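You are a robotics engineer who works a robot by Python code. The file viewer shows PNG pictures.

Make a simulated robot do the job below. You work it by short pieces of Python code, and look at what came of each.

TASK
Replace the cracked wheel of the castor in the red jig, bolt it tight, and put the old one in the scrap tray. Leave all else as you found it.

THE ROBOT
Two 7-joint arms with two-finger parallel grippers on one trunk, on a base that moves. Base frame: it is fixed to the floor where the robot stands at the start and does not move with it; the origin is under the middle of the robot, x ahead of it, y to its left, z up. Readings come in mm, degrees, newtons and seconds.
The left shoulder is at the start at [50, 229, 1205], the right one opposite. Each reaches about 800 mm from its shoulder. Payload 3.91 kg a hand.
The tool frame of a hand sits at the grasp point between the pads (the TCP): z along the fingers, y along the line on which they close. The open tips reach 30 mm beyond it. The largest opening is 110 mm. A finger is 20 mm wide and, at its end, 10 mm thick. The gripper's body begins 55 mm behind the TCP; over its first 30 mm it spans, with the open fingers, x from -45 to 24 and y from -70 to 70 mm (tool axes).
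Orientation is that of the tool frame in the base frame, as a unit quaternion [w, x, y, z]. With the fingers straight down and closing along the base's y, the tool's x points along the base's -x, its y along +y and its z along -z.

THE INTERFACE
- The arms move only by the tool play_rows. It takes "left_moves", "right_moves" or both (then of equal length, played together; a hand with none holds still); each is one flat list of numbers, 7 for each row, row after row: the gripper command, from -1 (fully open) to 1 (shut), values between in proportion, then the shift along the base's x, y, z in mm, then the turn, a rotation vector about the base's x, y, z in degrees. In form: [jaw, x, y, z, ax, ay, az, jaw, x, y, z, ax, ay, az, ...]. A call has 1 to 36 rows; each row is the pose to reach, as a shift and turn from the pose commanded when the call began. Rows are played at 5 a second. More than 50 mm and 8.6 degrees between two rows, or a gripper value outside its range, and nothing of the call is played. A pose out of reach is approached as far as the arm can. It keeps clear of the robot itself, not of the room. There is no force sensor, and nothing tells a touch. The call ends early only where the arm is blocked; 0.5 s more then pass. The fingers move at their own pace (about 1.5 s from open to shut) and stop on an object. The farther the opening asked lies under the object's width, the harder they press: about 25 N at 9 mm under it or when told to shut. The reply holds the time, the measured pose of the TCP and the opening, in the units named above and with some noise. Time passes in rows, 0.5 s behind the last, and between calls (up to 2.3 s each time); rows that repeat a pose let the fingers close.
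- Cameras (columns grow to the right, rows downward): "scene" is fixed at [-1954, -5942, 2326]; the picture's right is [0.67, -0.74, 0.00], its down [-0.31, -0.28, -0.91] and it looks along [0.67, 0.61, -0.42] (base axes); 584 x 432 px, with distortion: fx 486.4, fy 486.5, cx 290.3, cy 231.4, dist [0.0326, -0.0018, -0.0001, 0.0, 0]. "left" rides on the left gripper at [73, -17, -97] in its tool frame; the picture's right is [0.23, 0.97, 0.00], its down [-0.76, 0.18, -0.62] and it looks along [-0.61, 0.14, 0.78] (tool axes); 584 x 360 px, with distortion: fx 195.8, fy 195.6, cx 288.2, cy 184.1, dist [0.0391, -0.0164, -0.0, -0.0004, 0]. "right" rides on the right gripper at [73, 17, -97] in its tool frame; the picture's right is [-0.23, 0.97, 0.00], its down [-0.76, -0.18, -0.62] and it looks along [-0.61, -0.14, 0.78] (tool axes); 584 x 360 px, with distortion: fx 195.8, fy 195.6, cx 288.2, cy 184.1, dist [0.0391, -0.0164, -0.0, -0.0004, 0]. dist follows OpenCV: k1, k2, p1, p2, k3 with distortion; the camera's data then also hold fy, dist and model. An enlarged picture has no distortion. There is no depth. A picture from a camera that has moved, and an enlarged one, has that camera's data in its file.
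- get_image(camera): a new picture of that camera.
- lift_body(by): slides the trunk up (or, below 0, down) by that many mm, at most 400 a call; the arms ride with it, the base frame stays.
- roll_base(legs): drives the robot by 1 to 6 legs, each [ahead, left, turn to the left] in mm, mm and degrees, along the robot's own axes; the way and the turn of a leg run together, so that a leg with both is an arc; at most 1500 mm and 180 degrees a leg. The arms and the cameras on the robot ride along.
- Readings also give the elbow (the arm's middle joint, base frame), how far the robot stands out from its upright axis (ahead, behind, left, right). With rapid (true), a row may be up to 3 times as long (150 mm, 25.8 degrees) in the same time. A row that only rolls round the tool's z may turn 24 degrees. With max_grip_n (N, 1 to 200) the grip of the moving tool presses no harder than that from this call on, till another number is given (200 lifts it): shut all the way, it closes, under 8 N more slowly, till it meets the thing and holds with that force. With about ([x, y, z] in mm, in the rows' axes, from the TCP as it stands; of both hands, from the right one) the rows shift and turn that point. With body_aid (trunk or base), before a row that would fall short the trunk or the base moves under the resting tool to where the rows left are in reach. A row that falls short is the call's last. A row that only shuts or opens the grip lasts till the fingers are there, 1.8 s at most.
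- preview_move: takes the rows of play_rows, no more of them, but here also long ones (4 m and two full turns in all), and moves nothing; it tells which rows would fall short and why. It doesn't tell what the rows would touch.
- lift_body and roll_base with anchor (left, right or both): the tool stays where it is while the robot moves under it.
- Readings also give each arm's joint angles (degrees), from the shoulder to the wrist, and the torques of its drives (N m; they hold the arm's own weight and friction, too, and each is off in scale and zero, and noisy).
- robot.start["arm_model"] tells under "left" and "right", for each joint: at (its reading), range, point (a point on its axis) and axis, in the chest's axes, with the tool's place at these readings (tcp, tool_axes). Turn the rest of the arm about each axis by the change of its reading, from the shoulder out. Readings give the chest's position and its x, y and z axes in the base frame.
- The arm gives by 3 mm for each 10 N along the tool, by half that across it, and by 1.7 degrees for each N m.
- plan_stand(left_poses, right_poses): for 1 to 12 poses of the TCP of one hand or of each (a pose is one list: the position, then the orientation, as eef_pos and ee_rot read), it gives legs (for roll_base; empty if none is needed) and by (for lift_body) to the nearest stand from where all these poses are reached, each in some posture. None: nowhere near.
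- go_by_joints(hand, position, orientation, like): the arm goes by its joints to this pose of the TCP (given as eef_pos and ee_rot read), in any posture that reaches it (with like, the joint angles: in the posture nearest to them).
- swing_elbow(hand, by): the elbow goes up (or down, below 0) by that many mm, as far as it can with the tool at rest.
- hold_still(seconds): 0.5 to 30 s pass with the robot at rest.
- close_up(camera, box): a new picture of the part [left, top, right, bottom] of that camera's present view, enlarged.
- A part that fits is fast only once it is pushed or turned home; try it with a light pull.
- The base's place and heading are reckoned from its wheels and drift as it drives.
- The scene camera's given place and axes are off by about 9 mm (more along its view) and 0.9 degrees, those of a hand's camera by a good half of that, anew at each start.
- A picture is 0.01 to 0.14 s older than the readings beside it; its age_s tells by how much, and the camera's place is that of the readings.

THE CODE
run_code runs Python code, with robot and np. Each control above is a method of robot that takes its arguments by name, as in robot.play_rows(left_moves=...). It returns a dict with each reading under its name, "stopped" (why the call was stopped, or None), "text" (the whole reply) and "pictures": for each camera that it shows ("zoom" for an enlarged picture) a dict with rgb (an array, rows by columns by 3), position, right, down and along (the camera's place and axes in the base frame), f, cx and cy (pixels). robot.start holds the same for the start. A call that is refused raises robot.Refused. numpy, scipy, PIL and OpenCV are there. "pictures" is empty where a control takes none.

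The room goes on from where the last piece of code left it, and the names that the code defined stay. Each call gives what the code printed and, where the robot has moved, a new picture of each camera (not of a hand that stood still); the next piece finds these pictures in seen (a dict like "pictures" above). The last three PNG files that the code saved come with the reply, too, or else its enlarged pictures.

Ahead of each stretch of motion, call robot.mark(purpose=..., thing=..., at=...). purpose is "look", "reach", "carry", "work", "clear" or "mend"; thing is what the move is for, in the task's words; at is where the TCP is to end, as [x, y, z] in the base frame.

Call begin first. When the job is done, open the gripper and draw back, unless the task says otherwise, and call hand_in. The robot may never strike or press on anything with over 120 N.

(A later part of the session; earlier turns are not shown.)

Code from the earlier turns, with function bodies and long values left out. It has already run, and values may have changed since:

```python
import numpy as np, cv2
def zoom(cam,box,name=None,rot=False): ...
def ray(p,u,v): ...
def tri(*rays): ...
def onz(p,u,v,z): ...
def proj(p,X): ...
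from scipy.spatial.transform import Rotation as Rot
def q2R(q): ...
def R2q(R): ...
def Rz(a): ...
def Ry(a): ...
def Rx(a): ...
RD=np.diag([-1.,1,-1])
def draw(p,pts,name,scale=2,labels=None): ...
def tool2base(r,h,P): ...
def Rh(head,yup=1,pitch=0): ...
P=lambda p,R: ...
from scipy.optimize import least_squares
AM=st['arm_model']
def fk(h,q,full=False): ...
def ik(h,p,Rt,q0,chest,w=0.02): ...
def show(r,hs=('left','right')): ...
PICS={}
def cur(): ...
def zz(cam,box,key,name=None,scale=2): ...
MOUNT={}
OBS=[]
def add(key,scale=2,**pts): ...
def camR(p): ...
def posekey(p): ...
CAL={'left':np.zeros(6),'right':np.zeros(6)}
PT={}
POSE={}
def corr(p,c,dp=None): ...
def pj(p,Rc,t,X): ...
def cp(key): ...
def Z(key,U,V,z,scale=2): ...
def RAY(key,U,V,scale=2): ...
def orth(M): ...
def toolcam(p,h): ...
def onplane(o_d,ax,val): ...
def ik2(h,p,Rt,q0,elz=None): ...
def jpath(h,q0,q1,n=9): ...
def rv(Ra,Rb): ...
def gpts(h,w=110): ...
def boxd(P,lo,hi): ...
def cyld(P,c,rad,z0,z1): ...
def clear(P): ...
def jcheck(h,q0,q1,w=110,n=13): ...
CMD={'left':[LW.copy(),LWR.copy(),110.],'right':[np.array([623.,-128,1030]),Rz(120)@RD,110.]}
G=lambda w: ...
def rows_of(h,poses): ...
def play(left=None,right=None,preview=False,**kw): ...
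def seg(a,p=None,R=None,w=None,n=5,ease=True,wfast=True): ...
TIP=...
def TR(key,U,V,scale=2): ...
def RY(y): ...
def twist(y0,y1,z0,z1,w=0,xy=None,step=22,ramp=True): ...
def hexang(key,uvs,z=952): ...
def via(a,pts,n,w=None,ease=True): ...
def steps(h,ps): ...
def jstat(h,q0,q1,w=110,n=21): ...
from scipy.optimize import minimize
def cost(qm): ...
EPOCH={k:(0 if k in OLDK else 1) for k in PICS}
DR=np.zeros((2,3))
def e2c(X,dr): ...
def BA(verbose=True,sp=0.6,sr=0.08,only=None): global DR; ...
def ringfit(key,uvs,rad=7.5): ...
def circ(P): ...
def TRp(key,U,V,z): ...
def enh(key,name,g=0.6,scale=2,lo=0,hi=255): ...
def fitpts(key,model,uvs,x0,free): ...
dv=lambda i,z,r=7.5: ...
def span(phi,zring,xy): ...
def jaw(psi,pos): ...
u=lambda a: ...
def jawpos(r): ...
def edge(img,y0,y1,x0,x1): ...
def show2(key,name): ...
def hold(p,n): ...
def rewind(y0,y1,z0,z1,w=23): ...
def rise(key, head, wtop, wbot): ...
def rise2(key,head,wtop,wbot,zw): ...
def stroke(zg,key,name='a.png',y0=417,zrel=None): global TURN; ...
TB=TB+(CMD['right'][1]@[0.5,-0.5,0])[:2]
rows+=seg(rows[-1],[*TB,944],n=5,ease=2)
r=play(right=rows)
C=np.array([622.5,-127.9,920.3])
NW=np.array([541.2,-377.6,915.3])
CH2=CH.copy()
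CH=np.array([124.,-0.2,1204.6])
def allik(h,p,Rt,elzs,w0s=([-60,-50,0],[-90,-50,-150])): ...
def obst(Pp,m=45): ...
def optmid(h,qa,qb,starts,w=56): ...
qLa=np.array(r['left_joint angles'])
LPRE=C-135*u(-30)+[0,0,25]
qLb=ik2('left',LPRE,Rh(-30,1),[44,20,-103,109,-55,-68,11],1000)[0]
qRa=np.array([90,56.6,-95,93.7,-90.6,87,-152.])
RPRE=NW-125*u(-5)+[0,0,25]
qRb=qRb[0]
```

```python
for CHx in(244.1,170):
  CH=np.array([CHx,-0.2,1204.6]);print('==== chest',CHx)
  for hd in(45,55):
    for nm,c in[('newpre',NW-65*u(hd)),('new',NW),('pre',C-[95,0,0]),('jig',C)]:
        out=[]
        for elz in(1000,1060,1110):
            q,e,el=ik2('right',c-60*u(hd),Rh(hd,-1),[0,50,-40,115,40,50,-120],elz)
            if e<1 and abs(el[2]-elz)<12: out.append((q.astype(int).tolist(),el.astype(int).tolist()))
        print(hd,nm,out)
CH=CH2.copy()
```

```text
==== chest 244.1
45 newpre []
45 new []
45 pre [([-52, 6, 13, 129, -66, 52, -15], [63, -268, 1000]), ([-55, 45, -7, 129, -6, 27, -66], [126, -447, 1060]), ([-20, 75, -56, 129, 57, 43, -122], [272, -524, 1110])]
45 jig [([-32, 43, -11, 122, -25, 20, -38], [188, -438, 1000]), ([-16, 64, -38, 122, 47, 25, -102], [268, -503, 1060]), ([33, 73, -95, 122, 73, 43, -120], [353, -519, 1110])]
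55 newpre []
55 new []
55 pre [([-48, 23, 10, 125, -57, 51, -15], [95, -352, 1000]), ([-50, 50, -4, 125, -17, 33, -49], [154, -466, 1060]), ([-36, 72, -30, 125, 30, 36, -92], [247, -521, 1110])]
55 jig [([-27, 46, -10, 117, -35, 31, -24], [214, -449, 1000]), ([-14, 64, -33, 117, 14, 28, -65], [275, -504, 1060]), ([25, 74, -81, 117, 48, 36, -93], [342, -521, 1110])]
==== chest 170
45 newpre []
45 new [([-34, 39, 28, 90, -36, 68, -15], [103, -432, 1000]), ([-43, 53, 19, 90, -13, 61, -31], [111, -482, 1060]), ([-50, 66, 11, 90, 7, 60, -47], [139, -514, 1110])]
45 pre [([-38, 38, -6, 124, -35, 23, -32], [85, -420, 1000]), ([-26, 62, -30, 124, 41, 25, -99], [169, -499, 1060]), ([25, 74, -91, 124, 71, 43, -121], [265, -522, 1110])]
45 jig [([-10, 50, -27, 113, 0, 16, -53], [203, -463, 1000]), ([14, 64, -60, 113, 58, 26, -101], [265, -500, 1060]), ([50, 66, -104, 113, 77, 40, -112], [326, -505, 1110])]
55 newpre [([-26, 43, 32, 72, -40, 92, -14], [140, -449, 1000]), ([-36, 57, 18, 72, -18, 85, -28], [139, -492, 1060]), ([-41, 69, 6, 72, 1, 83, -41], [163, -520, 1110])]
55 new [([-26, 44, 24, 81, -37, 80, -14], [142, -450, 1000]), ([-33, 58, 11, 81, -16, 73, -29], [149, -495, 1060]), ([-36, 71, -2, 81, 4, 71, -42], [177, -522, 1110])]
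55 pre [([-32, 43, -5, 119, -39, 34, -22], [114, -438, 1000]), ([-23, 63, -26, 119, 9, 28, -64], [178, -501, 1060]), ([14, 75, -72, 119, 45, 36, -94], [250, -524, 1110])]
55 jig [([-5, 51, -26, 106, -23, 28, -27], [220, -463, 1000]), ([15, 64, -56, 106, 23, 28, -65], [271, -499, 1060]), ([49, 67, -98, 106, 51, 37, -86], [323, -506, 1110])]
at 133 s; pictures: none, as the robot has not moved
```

```python
def prev(h,poses):
    t=robot.preview_move(**{h+'_moves':rows_of(h,poses)})['text'];return t[:150]
def dens(a,keys,n=3):
    out=[]
    for p,Rr in keys:
        out+=seg(a,p,Rr,n=n,ease=False);a=out[-1]
    return out
for back in(0,70,120):
  for hd in(30,45):
    for yup in(-1,1):
        d=np.array([back,0,0]);Rr=Rh(hd,yup);g=-60*u(hd)
        Rmid=Rz(hd)@Ry(-45)@RD@Rz(-45*yup*-1) 
        keys=[(np.array([731,-313,1000.]),CMD['right'][1]),(NW-65*u(hd)+g+d+[0,0,90],Rr),(NW-65*u(hd)+g+d,Rr),(NW+g+d,Rr),(NW+g+d+[0,0,20],Rr),(C-[95,0,0]+g+d,Rr),(C+g+d,Rr),(C+g+d-60*u(hd),Rr)]
        print(back,hd,yup,prev('right',dens(CMD['right'],keys,4)))
```

```text
0 30 -1 right hand would fall short: row 6, 7, 8, 9, 10, 11, 12, 13, 14, 15, 16, 17, 18, 19, 20, 21, 22, 23, 24, 25, 26, 27, 28, 29, 30, 31, 32 (row 6: joint 
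0 30 1 right hand would fall short: row 8, 9, 10, 11, 12, 13, 14, 15, 16, 17, 18, 19, 20, 21, 22, 23, 24, 25, 26, 27, 28, 29, 30, 31, 32 (row 8: joint 2, 7 a
0 45 -1 right hand would fall short: row 7, 8, 9, 10, 11, 12, 13, 14, 15, 16, 17, 18, 19, 20, 21, 22, 23, 24, 25, 26, 27, 28, 29, 30, 31, 32 (row 7: joint 5, 
0 45 1 right hand would fall short: row 8, 9, 10, 11, 12, 13, 14, 15, 16, 17, 18, 19, 20, 21, 22, 23, 24, 25, 26, 27, 28, 29, 30, 31, 32 (row 8: joint 2, 7 a
70 30 -1 right hand would fall short: row 7, 8, 9, 10, 11, 12, 13, 14, 15, 16, 17, 18, 19, 20, 21, 22, 23, 24, 25, 26, 27, 28, 29, 30, 31, 32 (row 7: joint 5, 
70 30 1 right hand would fall short: row 8, 9, 10, 11, 12, 13, 14, 15, 16, 17, 18, 19, 20, 21, 22, 23, 24, 25, 26, 27, 28, 29, 30, 31, 32 (row 8: joint 2, 7 a
70 45 -1 right hand would fall short: row 7, 8, 9, 10, 11, 12, 13, 14, 15, 16, 17, 18, 19, 20, 21, 22, 23, 24, 25, 26, 27, 28, 29, 30, 31, 32 (row 7: joint 5, 
70 45 1 right hand would fall short: row 8, 9, 10, 11, 12, 13, 14, 15, 16, 17, 18, 19, 20, 21, 22, 23, 24, 25, 26, 27, 28, 29, 30, 31, 32 (row 8: joint 2, 7 a
120 30 -1 right hand would fall short: row 7, 8, 9, 10, 11, 12, 13, 14, 15, 16, 17, 18, 19, 20, 21, 22, 23, 24, 25, 26, 27, 28, 29, 30, 31, 32 (row 7: joint 5, 
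120 30 1 right hand would fall short: row 8, 9, 10, 11, 12, 13, 14, 15, 16, 17, 18, 19, 20, 21, 22, 23, 24, 25, 26, 27, 28, 29, 30, 31, 32 (row 8: joint 2, 7 a
120 45 -1 right hand would fall short: row 6, 7, 8, 9, 10, 11, 12, 13, 14, 15, 16, 17, 18, 19, 20, 21, 22, 23, 24, 25, 26, 27, 28, 29, 30, 31, 32 (row 6: joint 
120 45 1 right hand would fall short: row 9, 10, 11, 12, 13, 14, 15, 16, 17, 18, 19, 20, 21, 22, 23, 24, 25, 26, 27, 28, 29, 30, 31, 32 (row 9: joint 2, 7 at i
at 133 s; pictures: scene
```

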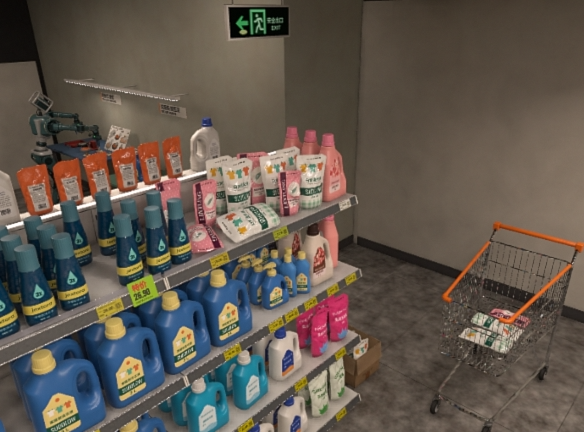

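```python
CH=np.array([154.,-0.2,1204.6]);HR=50
for nm,c in[('newpre',NW-65*u(HR)+[0,0,15]),('new',NW),('pre',C-[95,0,0]),('jig',C),('back',C-60*u(HR))]:
    out=[]
    for elz in(940,1000,1060):
        q,e,el=ik2('right',c-60*u(HR),Rh(HR,-1),[-30,40,20,90,-45,60,-15],elz)
        if e<1 and abs(el[2]-elz)<12: out.append((q.astype(int).tolist(),el.astype(int).tolist()))
    print(nm,out)
RPRE=NW-130*u(HR)+[0,0,30]
for zu in(1000,1030):
  qRa=ik2('right',np.array([641,-313,zu])+[0,0,0],RY(9),[90,56,-95,93,-90,87,-152],1200)[0]
  for elz in(1000,1050):
    qRb=ik2('right',RPRE,Rh(HR,-1),[-30,40,20,90,-45,60,-15],elz)[0];print(qRa,qRb,jstat('right',qRa,qRb,56))
jcheck('right',qRa,qRb,56,9)
LPRE=C-135*u(-35)+[0,0,25]
qLb=ik2('left',LPRE,Rh(-35,1),[44,20,-103,109,-55,-68,11],1000)[0];print(LPRE,qLb)
qLm=optmid('left',qLa,qLb,[[70,65,-91,118,-52,20,-19]])
```

```text
newpre [([-14, 27, 51, 79, -62, 100, 2], [152, -384, 940]), ([-30, 41, 36, 79, -39, 84, -11], [106, -442, 1000]), ([-41, 54, 25, 79, -18, 77, -25], [103, -485, 1060])]
new [([-16, 27, 39, 84, -59, 87, -1], [147, -382, 940]), ([-27, 43, 24, 84, -36, 73, -15], [119, -447, 1000]), ([-35, 58, 12, 84, -13, 66, -30], [128, -493, 1060])]
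pre [([-31, 16, 9, 120, -72, 49, 0], [67, -317, 940]), ([-31, 43, -9, 120, -33, 26, -28], [103, -440, 1000]), ([-19, 64, -32, 120, 27, 25, -81], [173, -502, 1060])]
jig [([-12, 31, -8, 107, -61, 35, -1], [170, -388, 940]), ([-3, 51, -29, 107, -14, 22, -36], [210, -463, 1000]), ([19, 63, -61, 107, 39, 26, -80], [264, -497, 1060])]
back [([-21, 27, 7, 110, -62, 47, -1], [123, -371, 940]), ([-21, 48, -9, 110, -29, 32, -24], [148, -456, 1000]), ([-10, 64, -31, 110, 15, 29, -60], [196, -504, 1060])]
[  89.   57.  -91.   94.  -91.   88. -152.] [-30.  40.  39.  81. -40.  85.  -8.] {'len': 418, 'straight': 254, 'dev': 105, 'minz': 939, 'miny': -478, 'clear': {'new': 0, 'wheel': 11, 'fork': 20, 'table': 22}}
[  89.   57.  -91.   94.  -91.   88. -152.] [-40.  51.  31.  81. -24.  79. -19.] {'len': 403, 'straight': 252, 'dev': 122, 'minz': 928, 'miny': -476, 'clear': {'new': 0, 'wheel': 3, 'fork': 25, 'table': 10, 'jig': 59}}
[  88.   57.  -85.   94.  -91.   94. -152.] [-30.  40.  39.  81. -40.  85.  -8.] {'len': 407, 'straight': 258, 'dev': 106, 'minz': 941, 'miny': -478, 'clear': {'new': 0, 'wheel': 25, 'fork': 37, 'table': 24}}
[  88.   57.  -85.   94.  -91.   94. -152.] [-40.  51.  31.  81. -24.  79. -19.] {'len': 396, 'straight': 256, 'dev': 121, 'minz': 934, 'miny': -476, 'clear': {'new': 0, 'wheel': 15, 'fork': 35, 'table': 15}}
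0.0 [ 640. -316. 1027.] {}
0.12 [ 619. -275.  993.] {'wheel': 54, 'new': 39}
0.25 [ 598. -248.  971.] {'wheel': 25, 'fork': 42, 'new': 43}
0.38 [ 580. -239.  958.] {'wheel': 15, 'fork': 35, 'new': 11}
0.5 [ 565. -252.  949.] {'wheel': 29, 'fork': 56, 'new': 0}
0.62 [ 549. -285.  941.] {'table': 41, 'new': 0}
0.75 [ 528. -337.  935.] {'table': 19, 'new': 0}
0.88 [ 498. -403.  934.] {'table': 16, 'new': 0}
1.0 [ 458. -476.  946.] {'table': 39, 'new': 36}
[511.91447402 -50.46718109 945.3       ] [  45.   27. -105.  119.  -56.  -67.    8.]
left mid [ 67.  68. -92. 121. -50.  10. -12.] [ 580.  119. 1001.] [ 0.4  -0.85 -0.34] 671
{'len': 187, 'straight': 154, 'dev': 40, 'minz': 966, 'miny': 115, 'clear': {'tray': 50}}
{'len': 202, 'straight': 188, 'dev': 31, 'minz': 946, 'miny': -48, 'clear': {'tray': 39, 'table': 37, 'wheel': 37, 'fork': 65}}
at 133 s; pictures: none, as the robot has not moved
```

```python
for S in([641,-313,1030],[600,-400,1050],[560,-470,1050],[520,-520,1040]):
  for zE,back in((990,130),(1020,130),(970,170)):
    E=NW-back*u(HR);E[2]=zE
    qRa,e0,_=ik2('right',np.array(S,float),RY(-10),[90,56,-95,93,-90,87,-152],1200)
    qRb,e,el=ik2('right',E,Rh(HR,-1),[-30,40,20,90,-45,60,-15],1020)
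    print(S,zE,back,qRa,e0,qRb,e,jstat('right',qRa,qRb,56))
```

```text
[641, -313, 1030] 990 130 [  88.   57.  -85.   94.  -91.   94. -133.] 0.0 [-36.  43.  43.  88. -36.  82.  -4.] 0.0 {'len': 406, 'straight': 247, 'dev': 111, 'minz': 972, 'miny': -474, 'clear': {'new': 0, 'wheel': 26, 'fork': 36, 'table': 54}}
[641, -313, 1030] 1020 130 [  88.   57.  -85.   94.  -91.   94. -133.] 0.0 [-35.  43.  48.  92. -37.  82.   2.] 0.0 {'len': 404, 'straight': 240, 'dev': 103, 'minz': 1001, 'miny': -474, 'clear': {'new': 0, 'wheel': 42, 'fork': 44}}
[641, -313, 1030] 970 170 [  88.   57.  -85.   94.  -91.   94. -133.] 0.0 [-35.  43.  45.  79. -36.  90.  -7.] 0.0 {'len': 423, 'straight': 290, 'dev': 96, 'minz': 956, 'miny': -508, 'clear': {'new': 0, 'wheel': 33, 'fork': 46, 'table': 39}}
[600, -400, 1050] 990 130 [  86.   71.  -79.   97.  -90.   98. -143.] 0.0 [-36.  43.  43.  88. -36.  82.  -4.] 0.0 {'len': 370, 'straight': 171, 'dev': 133, 'minz': 981, 'miny': -474, 'clear': {'new': 0, 'table': 65}}
[600, -400, 1050] 1020 130 [  86.   71.  -79.   97.  -90.   98. -143.] 0.0 [-35.  43.  48.  92. -37.  82.   2.] 0.0 {'len': 366, 'straight': 157, 'dev': 124, 'minz': 1015, 'miny': -474, 'clear': {'new': 15}}
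[600, -400, 1050] 970 170 [  86.   71.  -79.   97.  -90.   98. -143.] 0.0 [-35.  43.  45.  79. -36.  90.  -7.] 0.0 {'len': 381, 'straight': 212, 'dev': 113, 'minz': 966, 'miny': -508, 'clear': {'new': 0, 'table': 51}}
[560, -470, 1050] 990 130 [  81.   82.  -73.   98.  -90.   98. -154.] 0.0 [-36.  43.  43.  88. -36.  82.  -4.] 0.0 {'len': 363, 'straight': 124, 'dev': 160, 'minz': 984, 'miny': -474, 'clear': {'new': 0}}
[560, -470, 1050] 1020 130 [  81.   82.  -73.   98.  -90.   98. -154.] 0.0 [-35.  43.  48.  92. -37.  82.   2.] 0.0 {'len': 360, 'straight': 103, 'dev': 158, 'minz': 1020, 'miny': -474, 'clear': {'new': 23}}
[560, -470, 1050] 970 170 [  81.   82.  -73.   98.  -90.   98. -154.] 0.0 [-35.  43.  45.  79. -36.  90.  -7.] 0.0 {'len': 368, 'straight': 157, 'dev': 138, 'minz': 969, 'miny': -508, 'clear': {'new': 0, 'table': 56}}
[520, -520, 1040] 990 130 [ 151.   91. -146.   98.  -90.   95. -162.] 0.0 [-36.  43.  43.  88. -36.  82.  -4.] 0.0 {'len': 519, 'straight': 96, 'dev': 241, 'minz': 985, 'miny': -520, 'clear': {'new': 0}}
[520, -520, 1040] 1020 130 [ 151.   91. -146.   98.  -90.   95. -162.] 0.0 [-35.  43.  48.  92. -37.  82.   2.] 0.0 {'len': 521, 'straight': 77, 'dev': 241, 'minz': 1022, 'miny': -520, 'clear': {'new': 30}}
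[520, -520, 1040] 970 170 [ 151.   91. -146.   98.  -90.   95. -162.] 0.0 [-35.  43.  45.  79. -36.  90.  -7.] 0.0 {'len': 524, 'straight': 114, 'dev': 224, 'minz': 970, 'miny': -520, 'clear': {'new': 0, 'table': 57}}
at 133 s; pictures: none, as the robot has not moved
```

```python
RPRE=NW-135*u(HR)+[0,0,25]
qRb=ik2('right',RPRE,Rh(HR,-1),[-30,40,20,90,-45,60,-15],1000)[0]
qRa=ik2('right',np.array([620,-335,1020.]),RY(9),[90,56,-95,93,-90,87,-152],1200)[0];print(qRa,qRb,RPRE)
qRm=optmid('right',qRa,qRb,[[20,75,-20,90,-50,75,-70],[30,80,-40,100,-60,60,-80]])
jcheck('right',qRa,qRm,56,5);jcheck('right',qRm,qRb,56,7)
T,RR=fk('right',qRm);print(RR.round(2))
```

```text
[  88.   62.  -86.   98.  -91.   92. -153.] [-30.  41.  39.  80. -40.  86.  -9.] [ 454.42367269 -481.01599982  940.3       ]
right mid [  53.   84.  -31.  115.  -69.   94. -127.] [ 522. -344. 1130.] [ 0.12  0.36 -0.92] 916
{'len': 149, 'straight': 148, 'dev': 8, 'minz': 1022, 'miny': -344, 'clear': {'new': 59}}
{'len': 310, 'straight': 241, 'dev': 65, 'minz': 944, 'miny': -482, 'clear': {'new': 0, 'table': 39}}
0.0 [ 623. -334. 1022.] {'new': 59}
0.25 [ 600. -329. 1041.] {}
0.5 [ 576. -333. 1067.] {}
0.75 [ 550. -340. 1098.] {}
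1.0 [ 522. -344. 1130.] {}
0.0 [ 522. -344. 1130.] {}
0.17 [ 538. -323. 1115.] {}
0.33 [ 549. -316. 1096.] {}
0.5 [ 554. -329. 1070.] {}
0.67 [ 546. -362. 1034.] {'new': 48}
0.83 [ 517. -415.  990.] {'new': 13}
1.0 [ 456. -482.  944.] {'table': 39, 'new': 42}
[[-0.94  0.31  0.12]
 [ 0.33  0.87  0.36]
 [ 0.01  0.38 -0.92]]
at 133 s; pictures: none, as the robot has not moved
```

```python
for yaw in(-100,-150):
 for S in([641,-313,1030],[610,-380,1050]):
  for zE,back in((990,135),(1020,135)):
    E=NW-back*u(HR);E[2]=zE
    qRa,e0,_=ik2('right',np.array(S,float),RY(yaw),[90,56,-95,93,-90,87,-30],1200)
    qRb,e,el=ik2('right',E,Rh(HR,-1),[-30,40,20,90,-45,60,-15],1020)
    print(yaw,S,zE,qRa[6],qRb,jstat('right',qRa,qRb,56))
```

```text
-100 [641, -313, 1030] 990 -43.0 [-36.  43.  44.  87. -36.  83.  -4.] {'len': 409, 'straight': 254, 'dev': 107, 'minz': 972, 'miny': -481, 'clear': {'new': 0, 'wheel': 24, 'fork': 47, 'table': 61}}
-100 [641, -313, 1030] 1020 -43.0 [-36.  43.  49.  91. -37.  83.   2.] {'len': 409, 'straight': 250, 'dev': 102, 'minz': 998, 'miny': -481, 'clear': {'new': 3, 'wheel': 34, 'fork': 50}}
-100 [610, -380, 1050] 990 -51.0 [-36.  43.  44.  87. -36.  83.  -4.] {'len': 375, 'straight': 199, 'dev': 117, 'minz': 980, 'miny': -481, 'clear': {'new': 0, 'wheel': 70, 'table': 70}}
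-100 [610, -380, 1050] 1020 -51.0 [-36.  43.  49.  91. -37.  83.   2.] {'len': 372, 'straight': 190, 'dev': 110, 'minz': 1009, 'miny': -481, 'clear': {'new': 16}}
-150 [641, -313, 1030] 990 7.0 [-36.  43.  44.  87. -36.  83.  -4.] {'len': 409, 'straight': 254, 'dev': 107, 'minz': 972, 'miny': -481, 'clear': {'new': 0, 'wheel': 29, 'fork': 45, 'table': 67}}
-150 [641, -313, 1030] 1020 7.0 [-36.  43.  49.  91. -37.  83.   2.] {'len': 409, 'straight': 250, 'dev': 101, 'minz': 998, 'miny': -481, 'clear': {'wheel': 35, 'new': 10, 'fork': 52}}
-150 [610, -380, 1050] 990 -1.0 [-36.  43.  44.  87. -36.  83.  -4.] {'len': 375, 'straight': 199, 'dev': 117, 'minz': 980, 'miny': -481, 'clear': {'new': 0}}
-150 [610, -380, 1050] 1020 -1.0 [-36.  43.  49.  91. -37.  83.   2.] {'len': 372, 'straight': 190, 'dev': 110, 'minz': 1009, 'miny': -481, 'clear': {'new': 22}}
at 133 s; pictures: none, as the robot has not moved
```

```python
CH=CH2.copy()
a=CMD['right'];p=np.array([*TB,941.8])
rows=[[p,a[1],0],[p,a[1],28],[p,a[1],28],[p,a[1],28]]
robot.mark(purpose='clear',thing='bolt',at=[700,-380,1060])
path=via([p,np.eye(3),28],[([*TB,975],np.eye(3),0.25),([700,-380,1060],np.eye(3),1)],18,ease=False)
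for i,q in enumerate(path):
    s=np.clip((i-1)/16,0,1);rows.append([q[0],RY(369-129*s),28 if i<3 else 56])
print(steps('right',rows));t=play(right=rows,preview=True)
if 'every row' in t:
    r=play(right=rows)
    zz('right',[100,0,480,230],'R36','a.png')
    robot.mark(purpose='reach',thing='cracked wheel',at=LPRE.tolist())
    r=robot.roll_base(legs=[[-90,0,0]]);print(r['text'])
```

```text
(np.float64(10.8), np.float64(8.1))
every row is in reach
t 138.0 stopped None
right [700.9, -380.0, 1058.1] [0.0, 0.866, 0.5, 0.001] w 55.9 q [97.8, 67.7, -91.9, 96.3, -86.4, 94.8, -31.2] tq [10.65, -0.88, 6.24, -0.13, 0.04, 0.11, 0.02] el [432.7, -507.1, 1224.0]
time: 139.4
left_eef_pos: [677.2, 235.3, 1010.2]
left_ee_rot: [-0.002, -0.706, 0.709, -0.001]
left_width: 55.8
left_joint angles: [96.9, 41.8, -101.2, 84.8, -84.2, 83.7, -48.1]
left_joint torques: [15.09, -1.08, 5.55, -0.93, -0.12, 0.02, 0.03]
left_elbow: [443.6, 421.5, 1230.1]
right_eef_pos: [607.3, -382.0, 1059.2]
right_ee_rot: [0.001, 0.865, 0.502, 0.001]
right_width: 55.9
right_joint angles: [97.8, 67.6, -92.0, 96.3, -86.4, 94.8, -31.3]
right_joint torques: [10.15, -1.05, 6.07, -0.18, 0.03, 0.01, 0.02]
right_elbow: [339.9, -509.6, 1221.5]
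trunk travel left (down, up): [-424.0, 79.0]
robot x, y, heading: [149.9, -0.6, -0.1]
stands out: [583.0, 295.0, 489.0, 569.0]
chest position: [150.3, -0.5, 1204.9]
chest axes: [[1.0, 0.0011, 0.0007], [-0.0011, 1.0, 0.0], [-0.0007, 0.0, 1.0]]
at 139 s; pictures: scene, right, left, a.png
```

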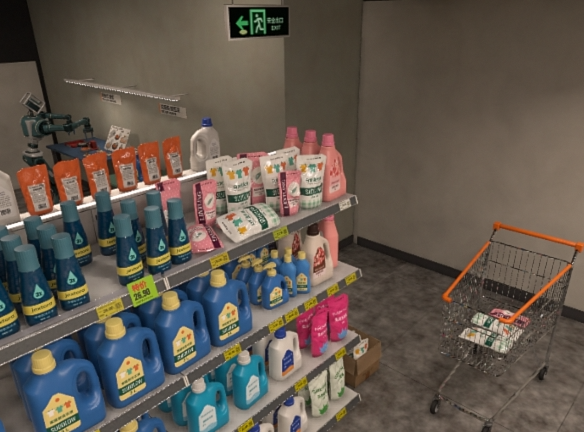

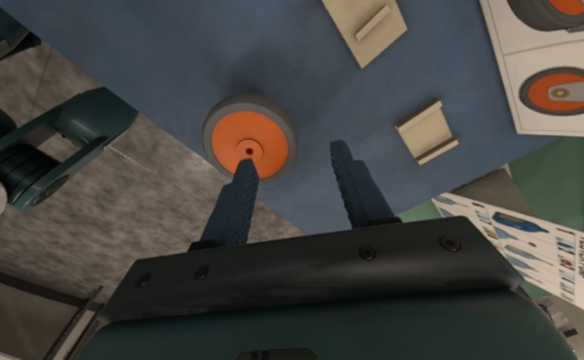

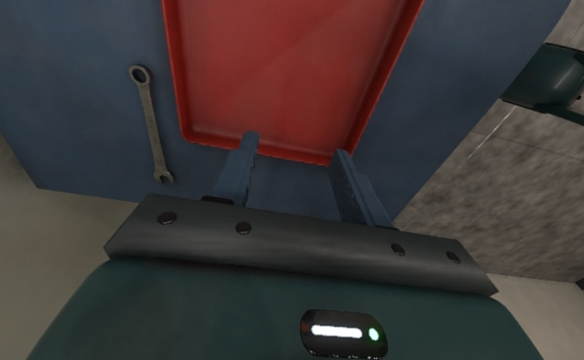

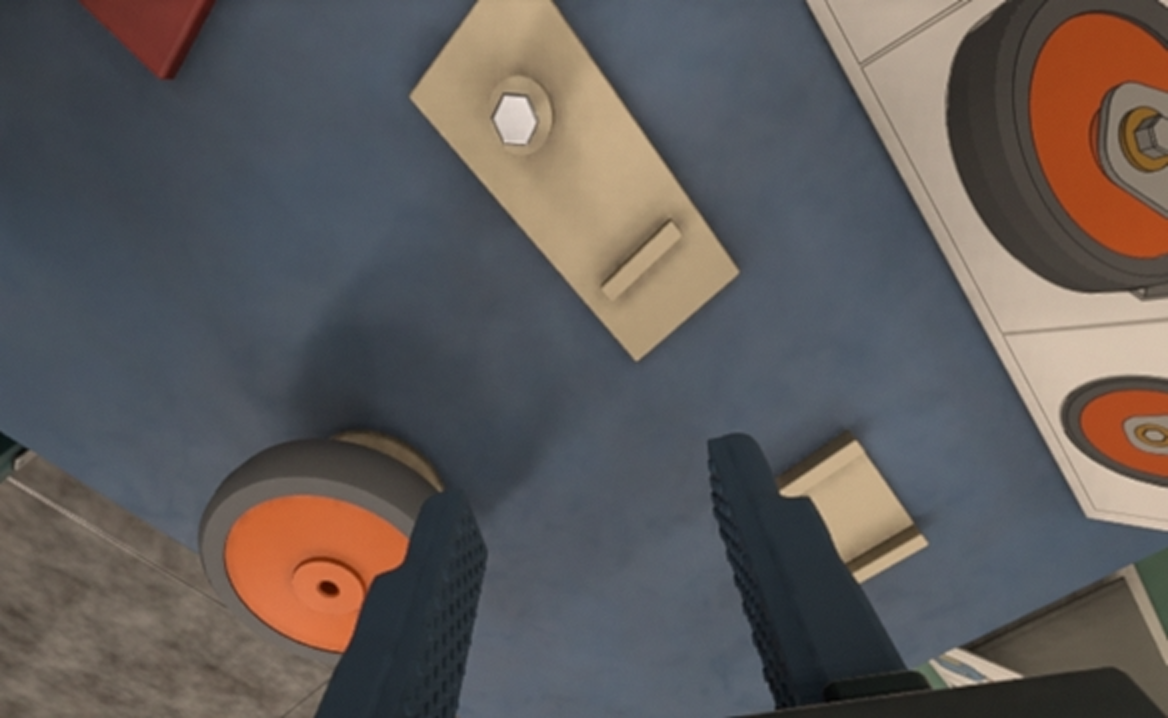

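```python
for k in PICS: EPOCH.setdefault(k,2)
CH=np.array([150.3,-0.4,1204.7])
for h in CMD: CMD[h][0]=CMD[h][0]+[-93.7,0,0]
zz('right',[195,85,305,195],'R37new','a.png')
zz('right',[315,0,420,75],'R37h','b.png')
T,RR=fk('left',qLm);LM=T+CH+[0,0,25];LMR=orth(RR)
robot.mark(purpose='reach',thing='cracked wheel',at=LPRE.tolist())
r=robot.go_by_joints(hand='left',position=LM.tolist(),orientation=R2q(LMR),like=[float(a) for a in qLm]);show(r,['left'])
CMD['left']=[LM.copy(),LMR.copy(),56.]
LPRE=C-135*u(-35)+[0,0,30]
for elz in(980,1030):
    qLb=ik2('left',LPRE,Rh(-35,1),[44,20,-103,109,-55,-68,11],elz)[0];print(qLb,jstat('left',r['left_joint angles'],qLb,56))
```

```text
t 141.7 stopped None
left [575.2, 119.5, 1026.7] [0.486, 0.813, -0.101, 0.306] w 55.8 q [72.1, 69.1, -93.6, 122.8, -54.9, 11.0, -3.7] tq [9.09, 1.97, 5.6, 1.53, 0.08, -0.34, -0.04] el [321.1, 511.0, 1161.7]
[ 38.  28. -96. 119. -57. -60.   3.] {'len': 204, 'straight': 194, 'dev': 26, 'minz': 954, 'miny': -51, 'clear': {'tray': 55, 'table': 45, 'wheel': 34, 'fork': 62}}
[  55.   24. -114.  119.  -52.  -73.   13.] {'len': 212, 'straight': 197, 'dev': 34, 'minz': 950, 'miny': -51, 'clear': {'tray': 55, 'table': 42, 'wheel': 33, 'fork': 60}}
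at 142 s; pictures: scene, left, a.png, b.png
```

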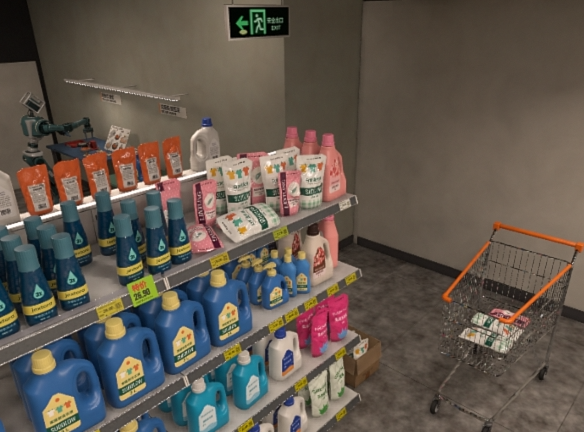

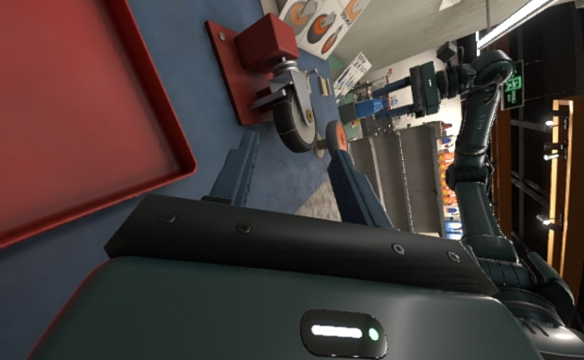

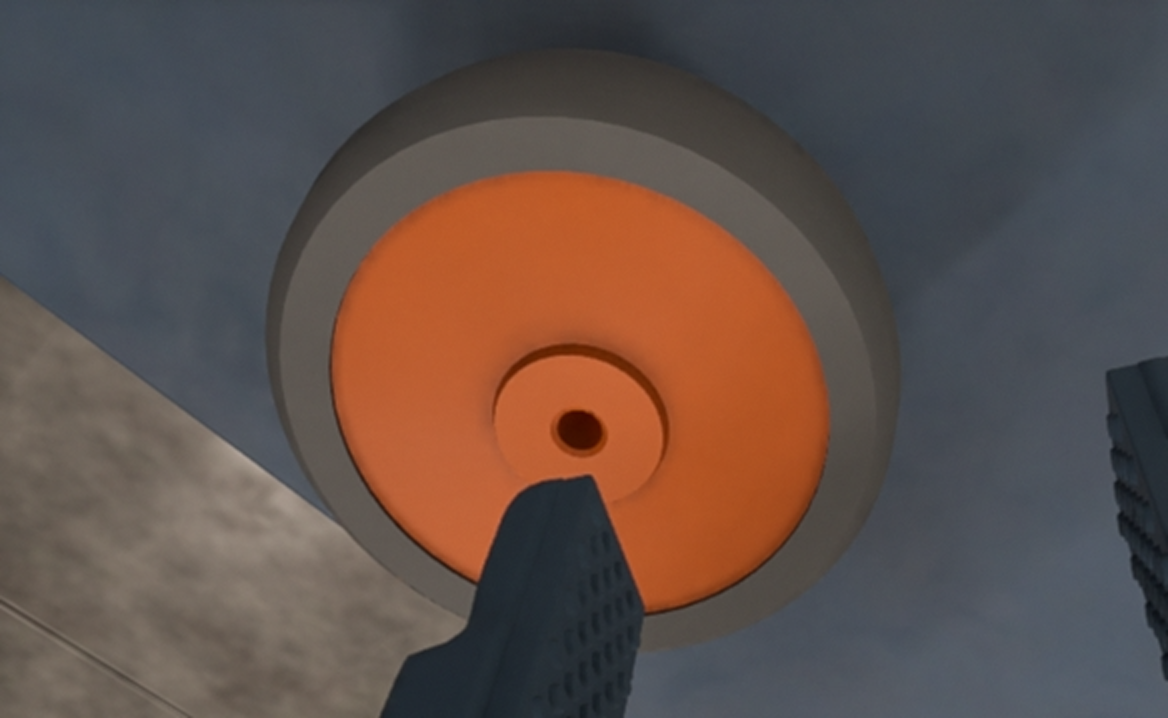

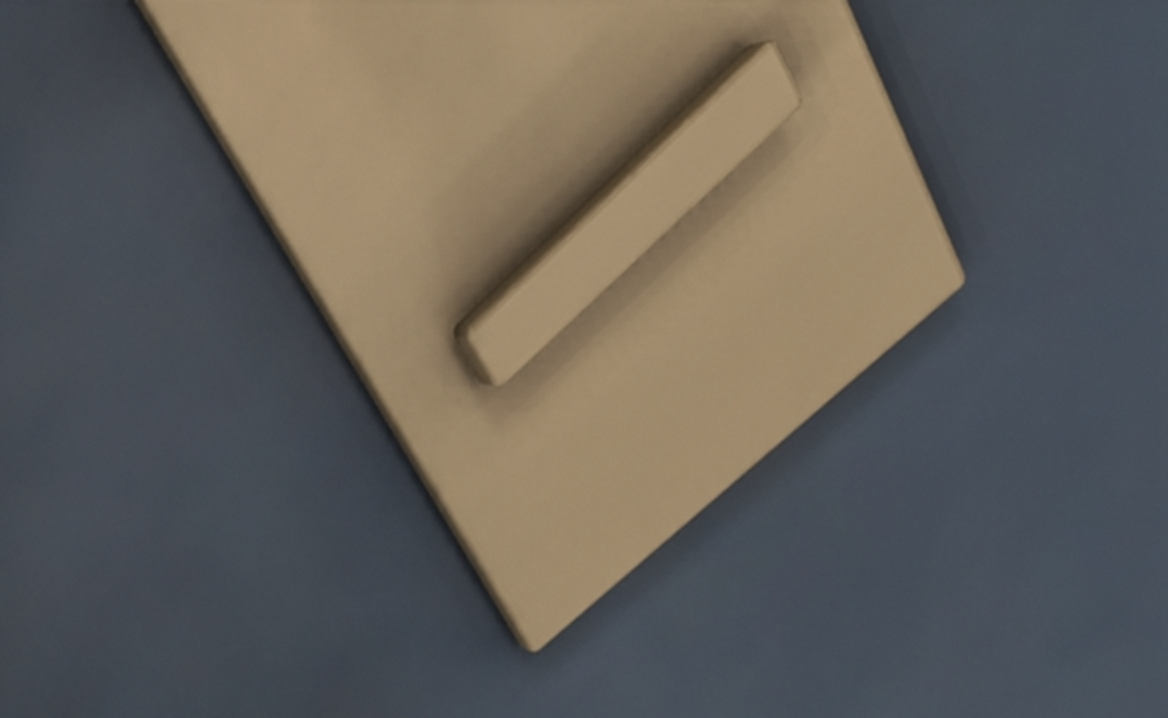

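```python
zz('left',[245,45,350,160],'L38','a.png')
qLb=ik2('left',LPRE,Rh(-35,1),[44,20,-103,109,-55,-68,11],990)[0]
r=robot.go_by_joints(hand='left',position=LPRE.tolist(),orientation=R2q(Rh(-35,1)),like=[float(a) for a in qLb]);show(r,['left'])
CMD['left']=[LPRE.copy(),Rh(-35,1),56.]
zz('left',[215,0,375,160],'L39','b.png')
zz('left',[235,55,335,125],'L39b','c.png')
```

```text
t 144.1 stopped None
left [511.5, -49.6, 950.8] [0.627, 0.626, 0.327, 0.328] w 55.8 q [45.7, 26.9, -104.6, 119.2, -55.0, -66.4, 7.5] tq [8.97, -1.35, 3.52, 4.29, -0.97, 0.01, -0.03] el [399.6, 355.6, 1000.9]
at 144 s; pictures: scene, left, a.png, b.png, c.png
```

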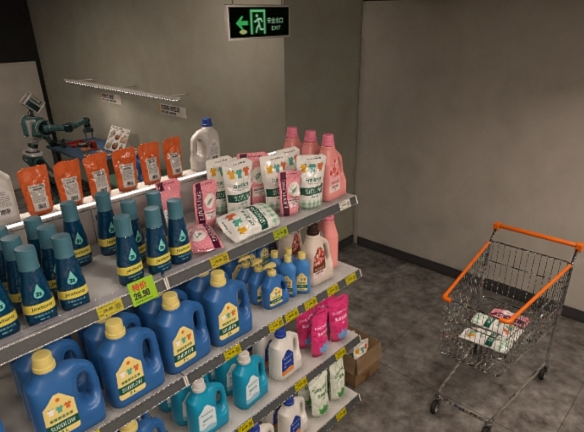

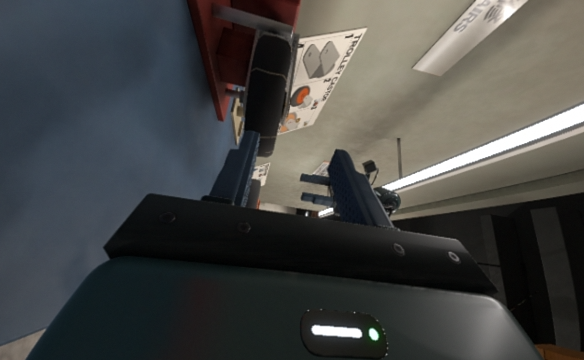

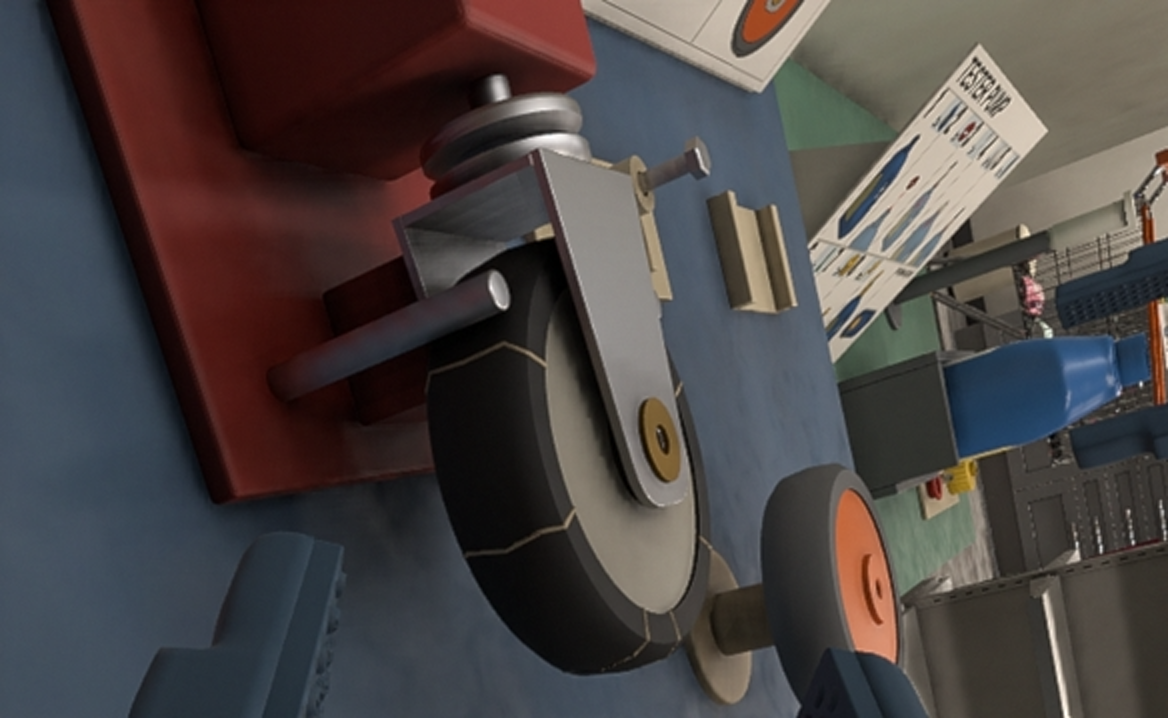

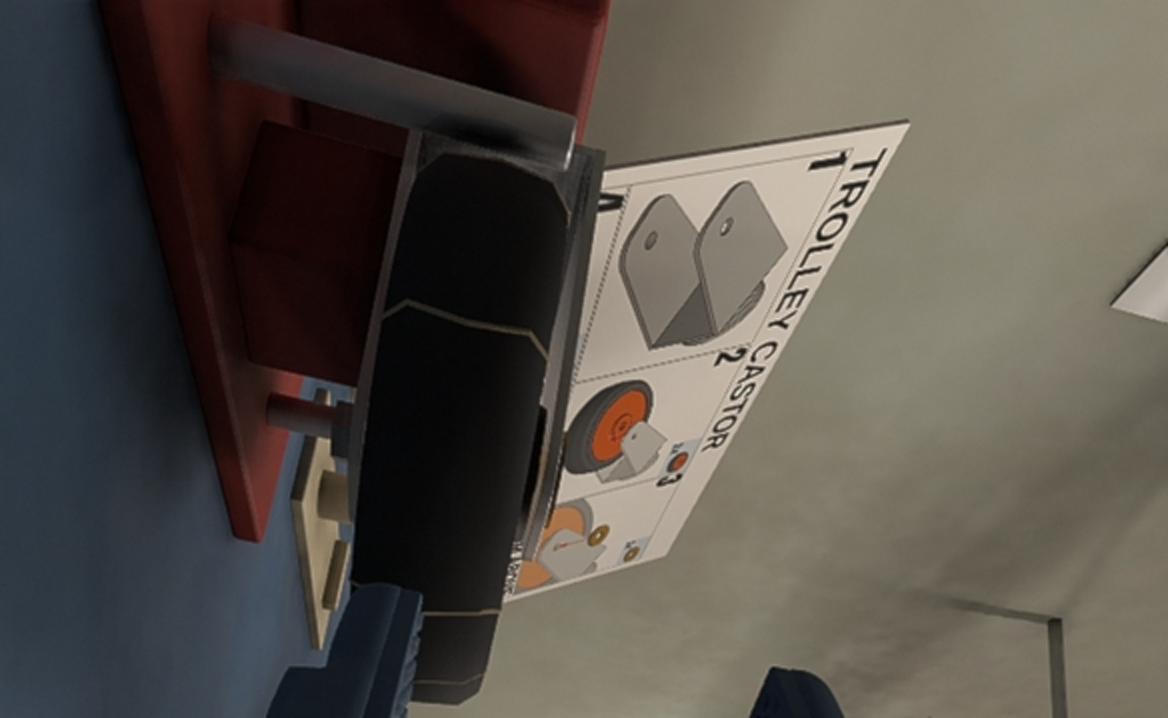

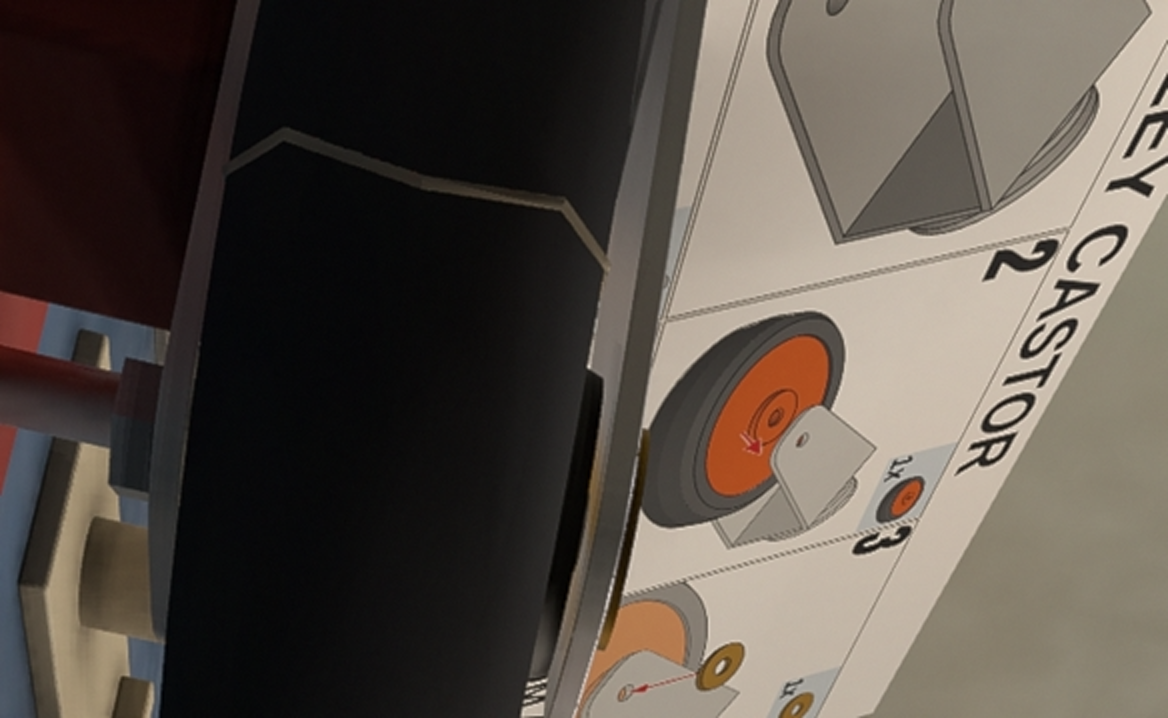

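```python
NE=3
DR=np.vstack([DR,np.zeros(3)])
def BA(verbose=True,sp=0.6,sr=0.08,only=None):
    global DR
    names=sorted({o[1] for o in OBS if len({posekey(PICS[q[0]]) for q in OBS if q[1]==o[1]})>1})
    pk=sorted({posekey(PICS[o[0]]) for o in OBS})
    X0=[PT[n] if n in PT else tri(*[ray(PICS[o[0]],o[2],o[3]) for o in OBS if o[1]==n])[0] for n in names]
    ob=[(PICS[k],k,names.index(n),pk.index(posekey(PICS[k])),np.array([u_,v]),n) for k,n,u_,v in OBS if n in names]
    x0=np.r_[CAL['left'],CAL['right'],9.5,-.5,DR.ravel(),np.ravel([POSE.get(k,np.zeros(6)) for k in pk]),np.ravel(X0)];N=14+3*NE
    def f(x,det=False):
        c={'left':x[:6],'right':x[6:12]};w=x[12];dz=x[13];dr=x[14:N].reshape(NE,3);D=x[N:N+6*len(pk)].reshape(-1,6);X=x[N+6*len(pk):].reshape(-1,3)
        res=[];cache={};info=[];RE=[Rz(d[2]) for d in dr]
        for p,k,i,j,uv,n in ob:
            if j not in cache: cache[j]=corr(p,c[p['cam']],D[j])
            Rc,t=cache[j];Xi=X[i];ep=EPOCH.get(k,NE)
            if ep<NE: Xi=RE[ep]@(Xi-[620,-130,0])+[620+dr[ep][0],-130+dr[ep][1],0]
            e=(pj(p,Rc,t,Xi)-uv);res.append(e/(0.6+p['f']/1500))
            if det: info.append((k,n,e.round(1)))
        TC={h:(MOUNT[h][0]@Rot.from_rotvec(np.radians(c[h][3:])).as_matrix(),MOUNT[h][1]+MOUNT[h][0]@c[h][:3]) for h in c}
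        for k,sx,sy,hw,u_,v in TIP:
            p=PICS[k];Rc,t=TC[p['cam']]
            e=pj(p,Rc,t,np.array([sx*w,sy*(hw+0.4),30+dz]))-[u_,v];res.append(e/(p['f']/500))
            if det: info.append((k,'tip',e.round(1)))
        if det: return info
        pr=np.r_[x[:3]/4,x[3:6]/.5,x[6:9]/4,x[9:12]/.5,(w-9)/1.5,dz/.7,(dr/[3,3,.3]).ravel(),(D/np.array([sp]*3+[sr]*3)).ravel()]
        return np.r_[np.ravel(res),pr]
    s=least_squares(f,x0,loss='soft_l1',f_scale=2.,max_nfev=15);x=s.x
    CAL['left']=x[:6];CAL['right']=x[6:12];DR=x[14:N].reshape(NE,3)
    for j,k in enumerate(pk): POSE[k]=x[N+6*j:N+6+6*j]
    sd=np.sqrt(np.diag(np.linalg.inv(s.jac.T@s.jac)))
    for i,n in enumerate(names): PT[n]=x[N+6*len(pk)+3*i:][:3]
    if verbose:
        print('cost',round(s.cost,1),'L',x[:6].round(2),'R',x[6:12].round(2),'w,dz,drift',x[12:N].round(2))
        for i,n in enumerate(names):
            if only is None or n in only: print(n,PT[n].round(1),sd[N+6*len(pk)+3*i:][:3].round(1))
        print([(k,n,list(map(float,e))) for k,n,e in f(x,True) if np.abs(e).max()>2.2])
add('L38',pinL=(499,290),fkL=(535,150),wash=(663,439),hub=(879,589),tube=(641,183),sb=(702,157))
add('R37new',hub=(579,432));add('R37h',hNR=(533,651),hFR=(963,279))
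add('R36',hub=(328,589),hNL=(411,97),hNR=(638,361),hFR=(739,272),sb=(515,120))
add('L39',pinL=(573,141),fkL=(604,152))
BA(only=['tube','hub','bolt','wash','sb','pinL','pinR','fkL'])
C=np.r_[PT['bolt'][:2],0]
def oncyl(o_d,c,rad):
    o,d=o_d;a=d[0]**2+d[1]**2;m=o[:2]-c[:2];b=m@d[:2];t=(-b-np.sqrt(b*b-a*(m@m-rad*rad)))/a;return (o+d*t).round(1)
print('tyre edges',oncyl(RAY('L39b',226,175),C,58.5),oncyl(RAY('L39b',607,268),C,58.5),oncyl(RAY('L39b',425,182),C,62.5))
print('hub top',oncyl(RAY('L39b',588,520),C,16),'plate underside',oncyl(RAY('L39b',612,520),C,20),'plate top',oncyl(RAY('L39b',629,520),C,20))
print('lower plate',oncyl(RAY('L39b',152,520),C,20),oncyl(RAY('L39b',178,520),C,20))
```

```text
cost 55.6 L [-6.43  3.53 -2.34 -0.15  0.23  0.5 ] R [-2.72 -2.61 -0.18  0.2  -0.07 -0.46] w,dz,drift [ 9.61 -1.18 -1.66  1.56 -0.07 -0.62  1.37  0.08  0.41  1.02  0.09]
bolt [ 622.1 -128.9  952. ] [0.6 0.6 0.4]
fkL [698.1 -99.4 944.1] [0.6 0.7 0.5]
hub [ 540.4 -378.3  935.5] [0.7 0.7 0.6]
pinL [666.2 -76.9 934.3] [0.6 0.7 0.4]
pinR [ 665.3 -181.5  934.6] [0.6 0.6 0.5]
sb [ 730.9 -314.8  918.7] [0.8 0.8 1. ]
tube [ 730.7 -314.6  892. ] [0.6 0.7 0.6]
wash [ 622.  -129.2  946.4] [0.6 0.6 0.4]
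[('R33s', 'hNL', [0.6, 2.7])]
tyre edges [604.1 -73.2 904.4] [604.2 -73.1 936.4] [604.2 -69.  920.5]
hub top [ 612.9 -115.7  941.2] plate underside [ 610.8 -112.3  943.4] plate top [ 611.2 -112.1  945.1]
lower plate [ 604.2 -119.9  897. ] [ 604.5 -119.3  899.7]
at 144 s; pictures: none, as the robot has not moved
```

```python
C=np.array([622.1,-128.9,920.4]);HL=-35
g=C-60*u(HL)
rows=via(CMD['left'],[(C-112*u(HL)+[0,0,3],Rh(HL,1),0.35),(C-98*u(HL),Rh(HL,1),0.55),(g,Rh(HL,1),1)],10,w=52)
print(steps('left',rows));t=play(left=rows,preview=True)
robot.mark(purpose='reach',thing='cracked wheel',at=g.tolist())
if 'every row' in t:
    r=play(left=rows)
    zz('left',[225,20,385,200],'L40','a.png')
    print(tool2base(r,'left',[[0,26,30],[0,-26,30]]))
```

```text
(np.float64(10.4), np.float64(0.0))
every row is in reach
t 146.5 stopped None
left [571.8, -93.8, 920.3] [0.627, 0.627, 0.327, 0.328] w 51.7 q [47.3, 18.0, -101.3, 101.8, -53.6, -59.1, 14.2] tq [11.01, -2.52, 4.39, 3.69, -0.84, -0.11, -0.04] el [417.3, 306.1, 997.1]
[[ 596.38953747 -110.95618258  946.31960888]
 [ 596.45469523 -110.92214882  894.31966084]]
at 146 s; pictures: scene, left, a.png
```

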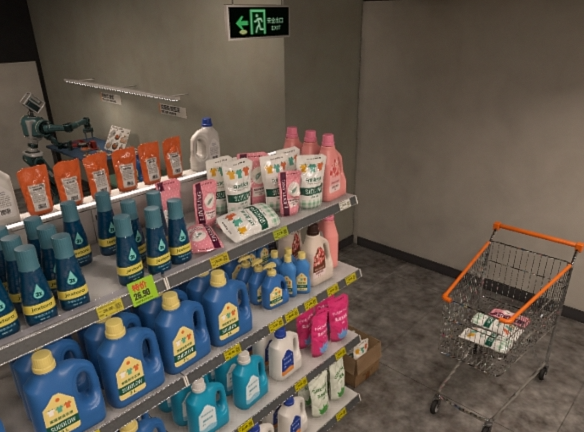

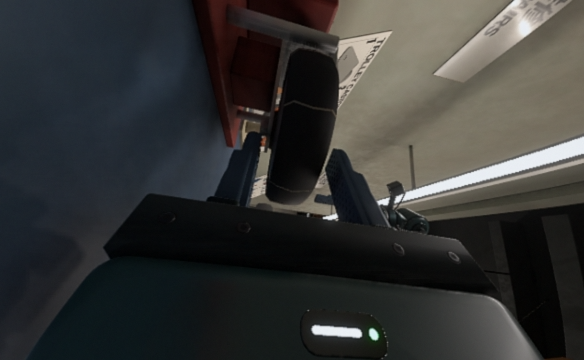

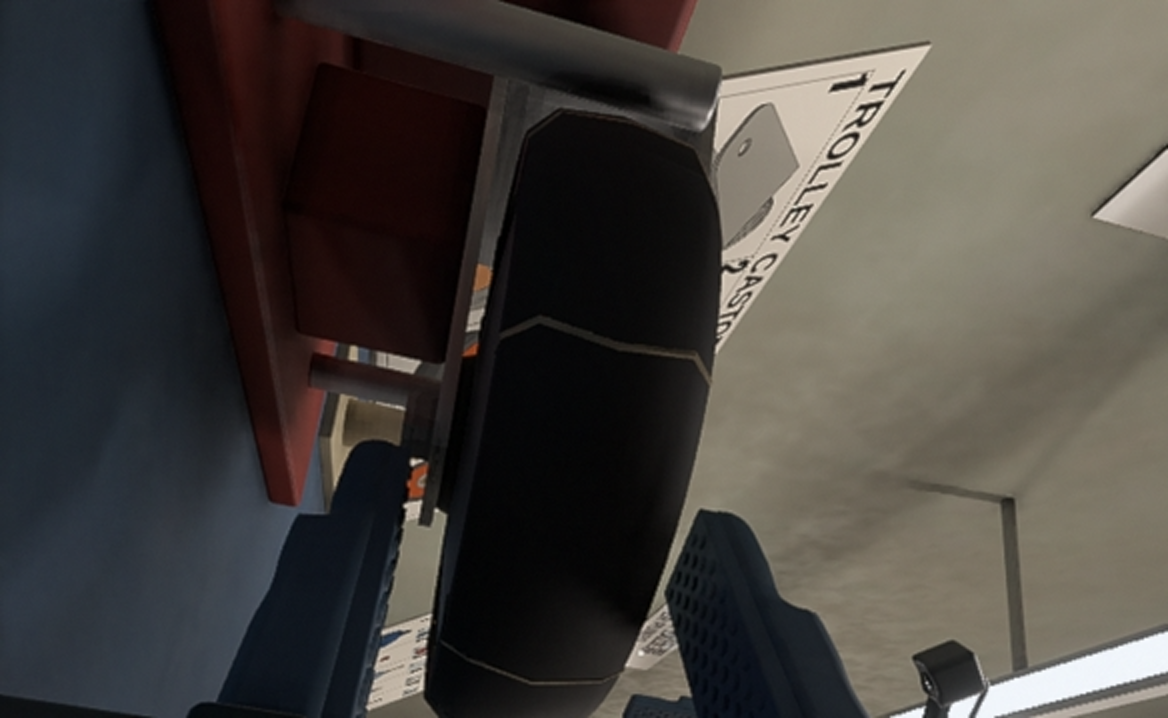

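```python
def oncylT(o_d,cx,cz,rad):
    o,d=o_d;P=np.array([[1,0,0],[0,0,1],[0,1,0.]]);X=oncyl((P@o,P@d),np.array([cx,cz,0]),rad);return P@X
print([oncylT(TR('L40',*uv),0,61,58.5) for uv in[(497,338),(711,383),(440,643),(622,675)]])
a=CMD['left']
robot.mark(purpose='work',thing='cracked wheel',at=(a[0]-[92,0,0]).tolist())
r=play(left=hold([a[0],a[1],0],4))
zz('left',[225,20,385,200],'L41','a.png')
if 26<r['left_width']<34:
    rows=seg(CMD['left'],a[0]-[92,0,-0.3],n=12)
    t=play(left=rows,preview=True)
    if 'every row' in t:
        r=play(left=rows)
        zz('left',[225,0,385,200],'L42','b.png')
        zz('scene',[62,128,98,156],'S42','c.png')
```

```text
[array([ 35.5, -16.9,  14.5]), array([36. , 15.2, 14.9]), array([-11.7, -16.4,   3.7]), array([-11.8,  15.4,   3.7])]
t 147.8 stopped None
left [571.9, -93.8, 920.4] [0.627, 0.627, 0.327, 0.328] w 37.4 q [47.3, 18.0, -101.3, 101.8, -53.6, -59.1, 14.2] tq [10.66, -2.31, 4.37, 3.77, -0.99, -0.19, 0.01] el [417.3, 306.1, 997.1]
at 148 s; pictures: scene, left, a.png
```

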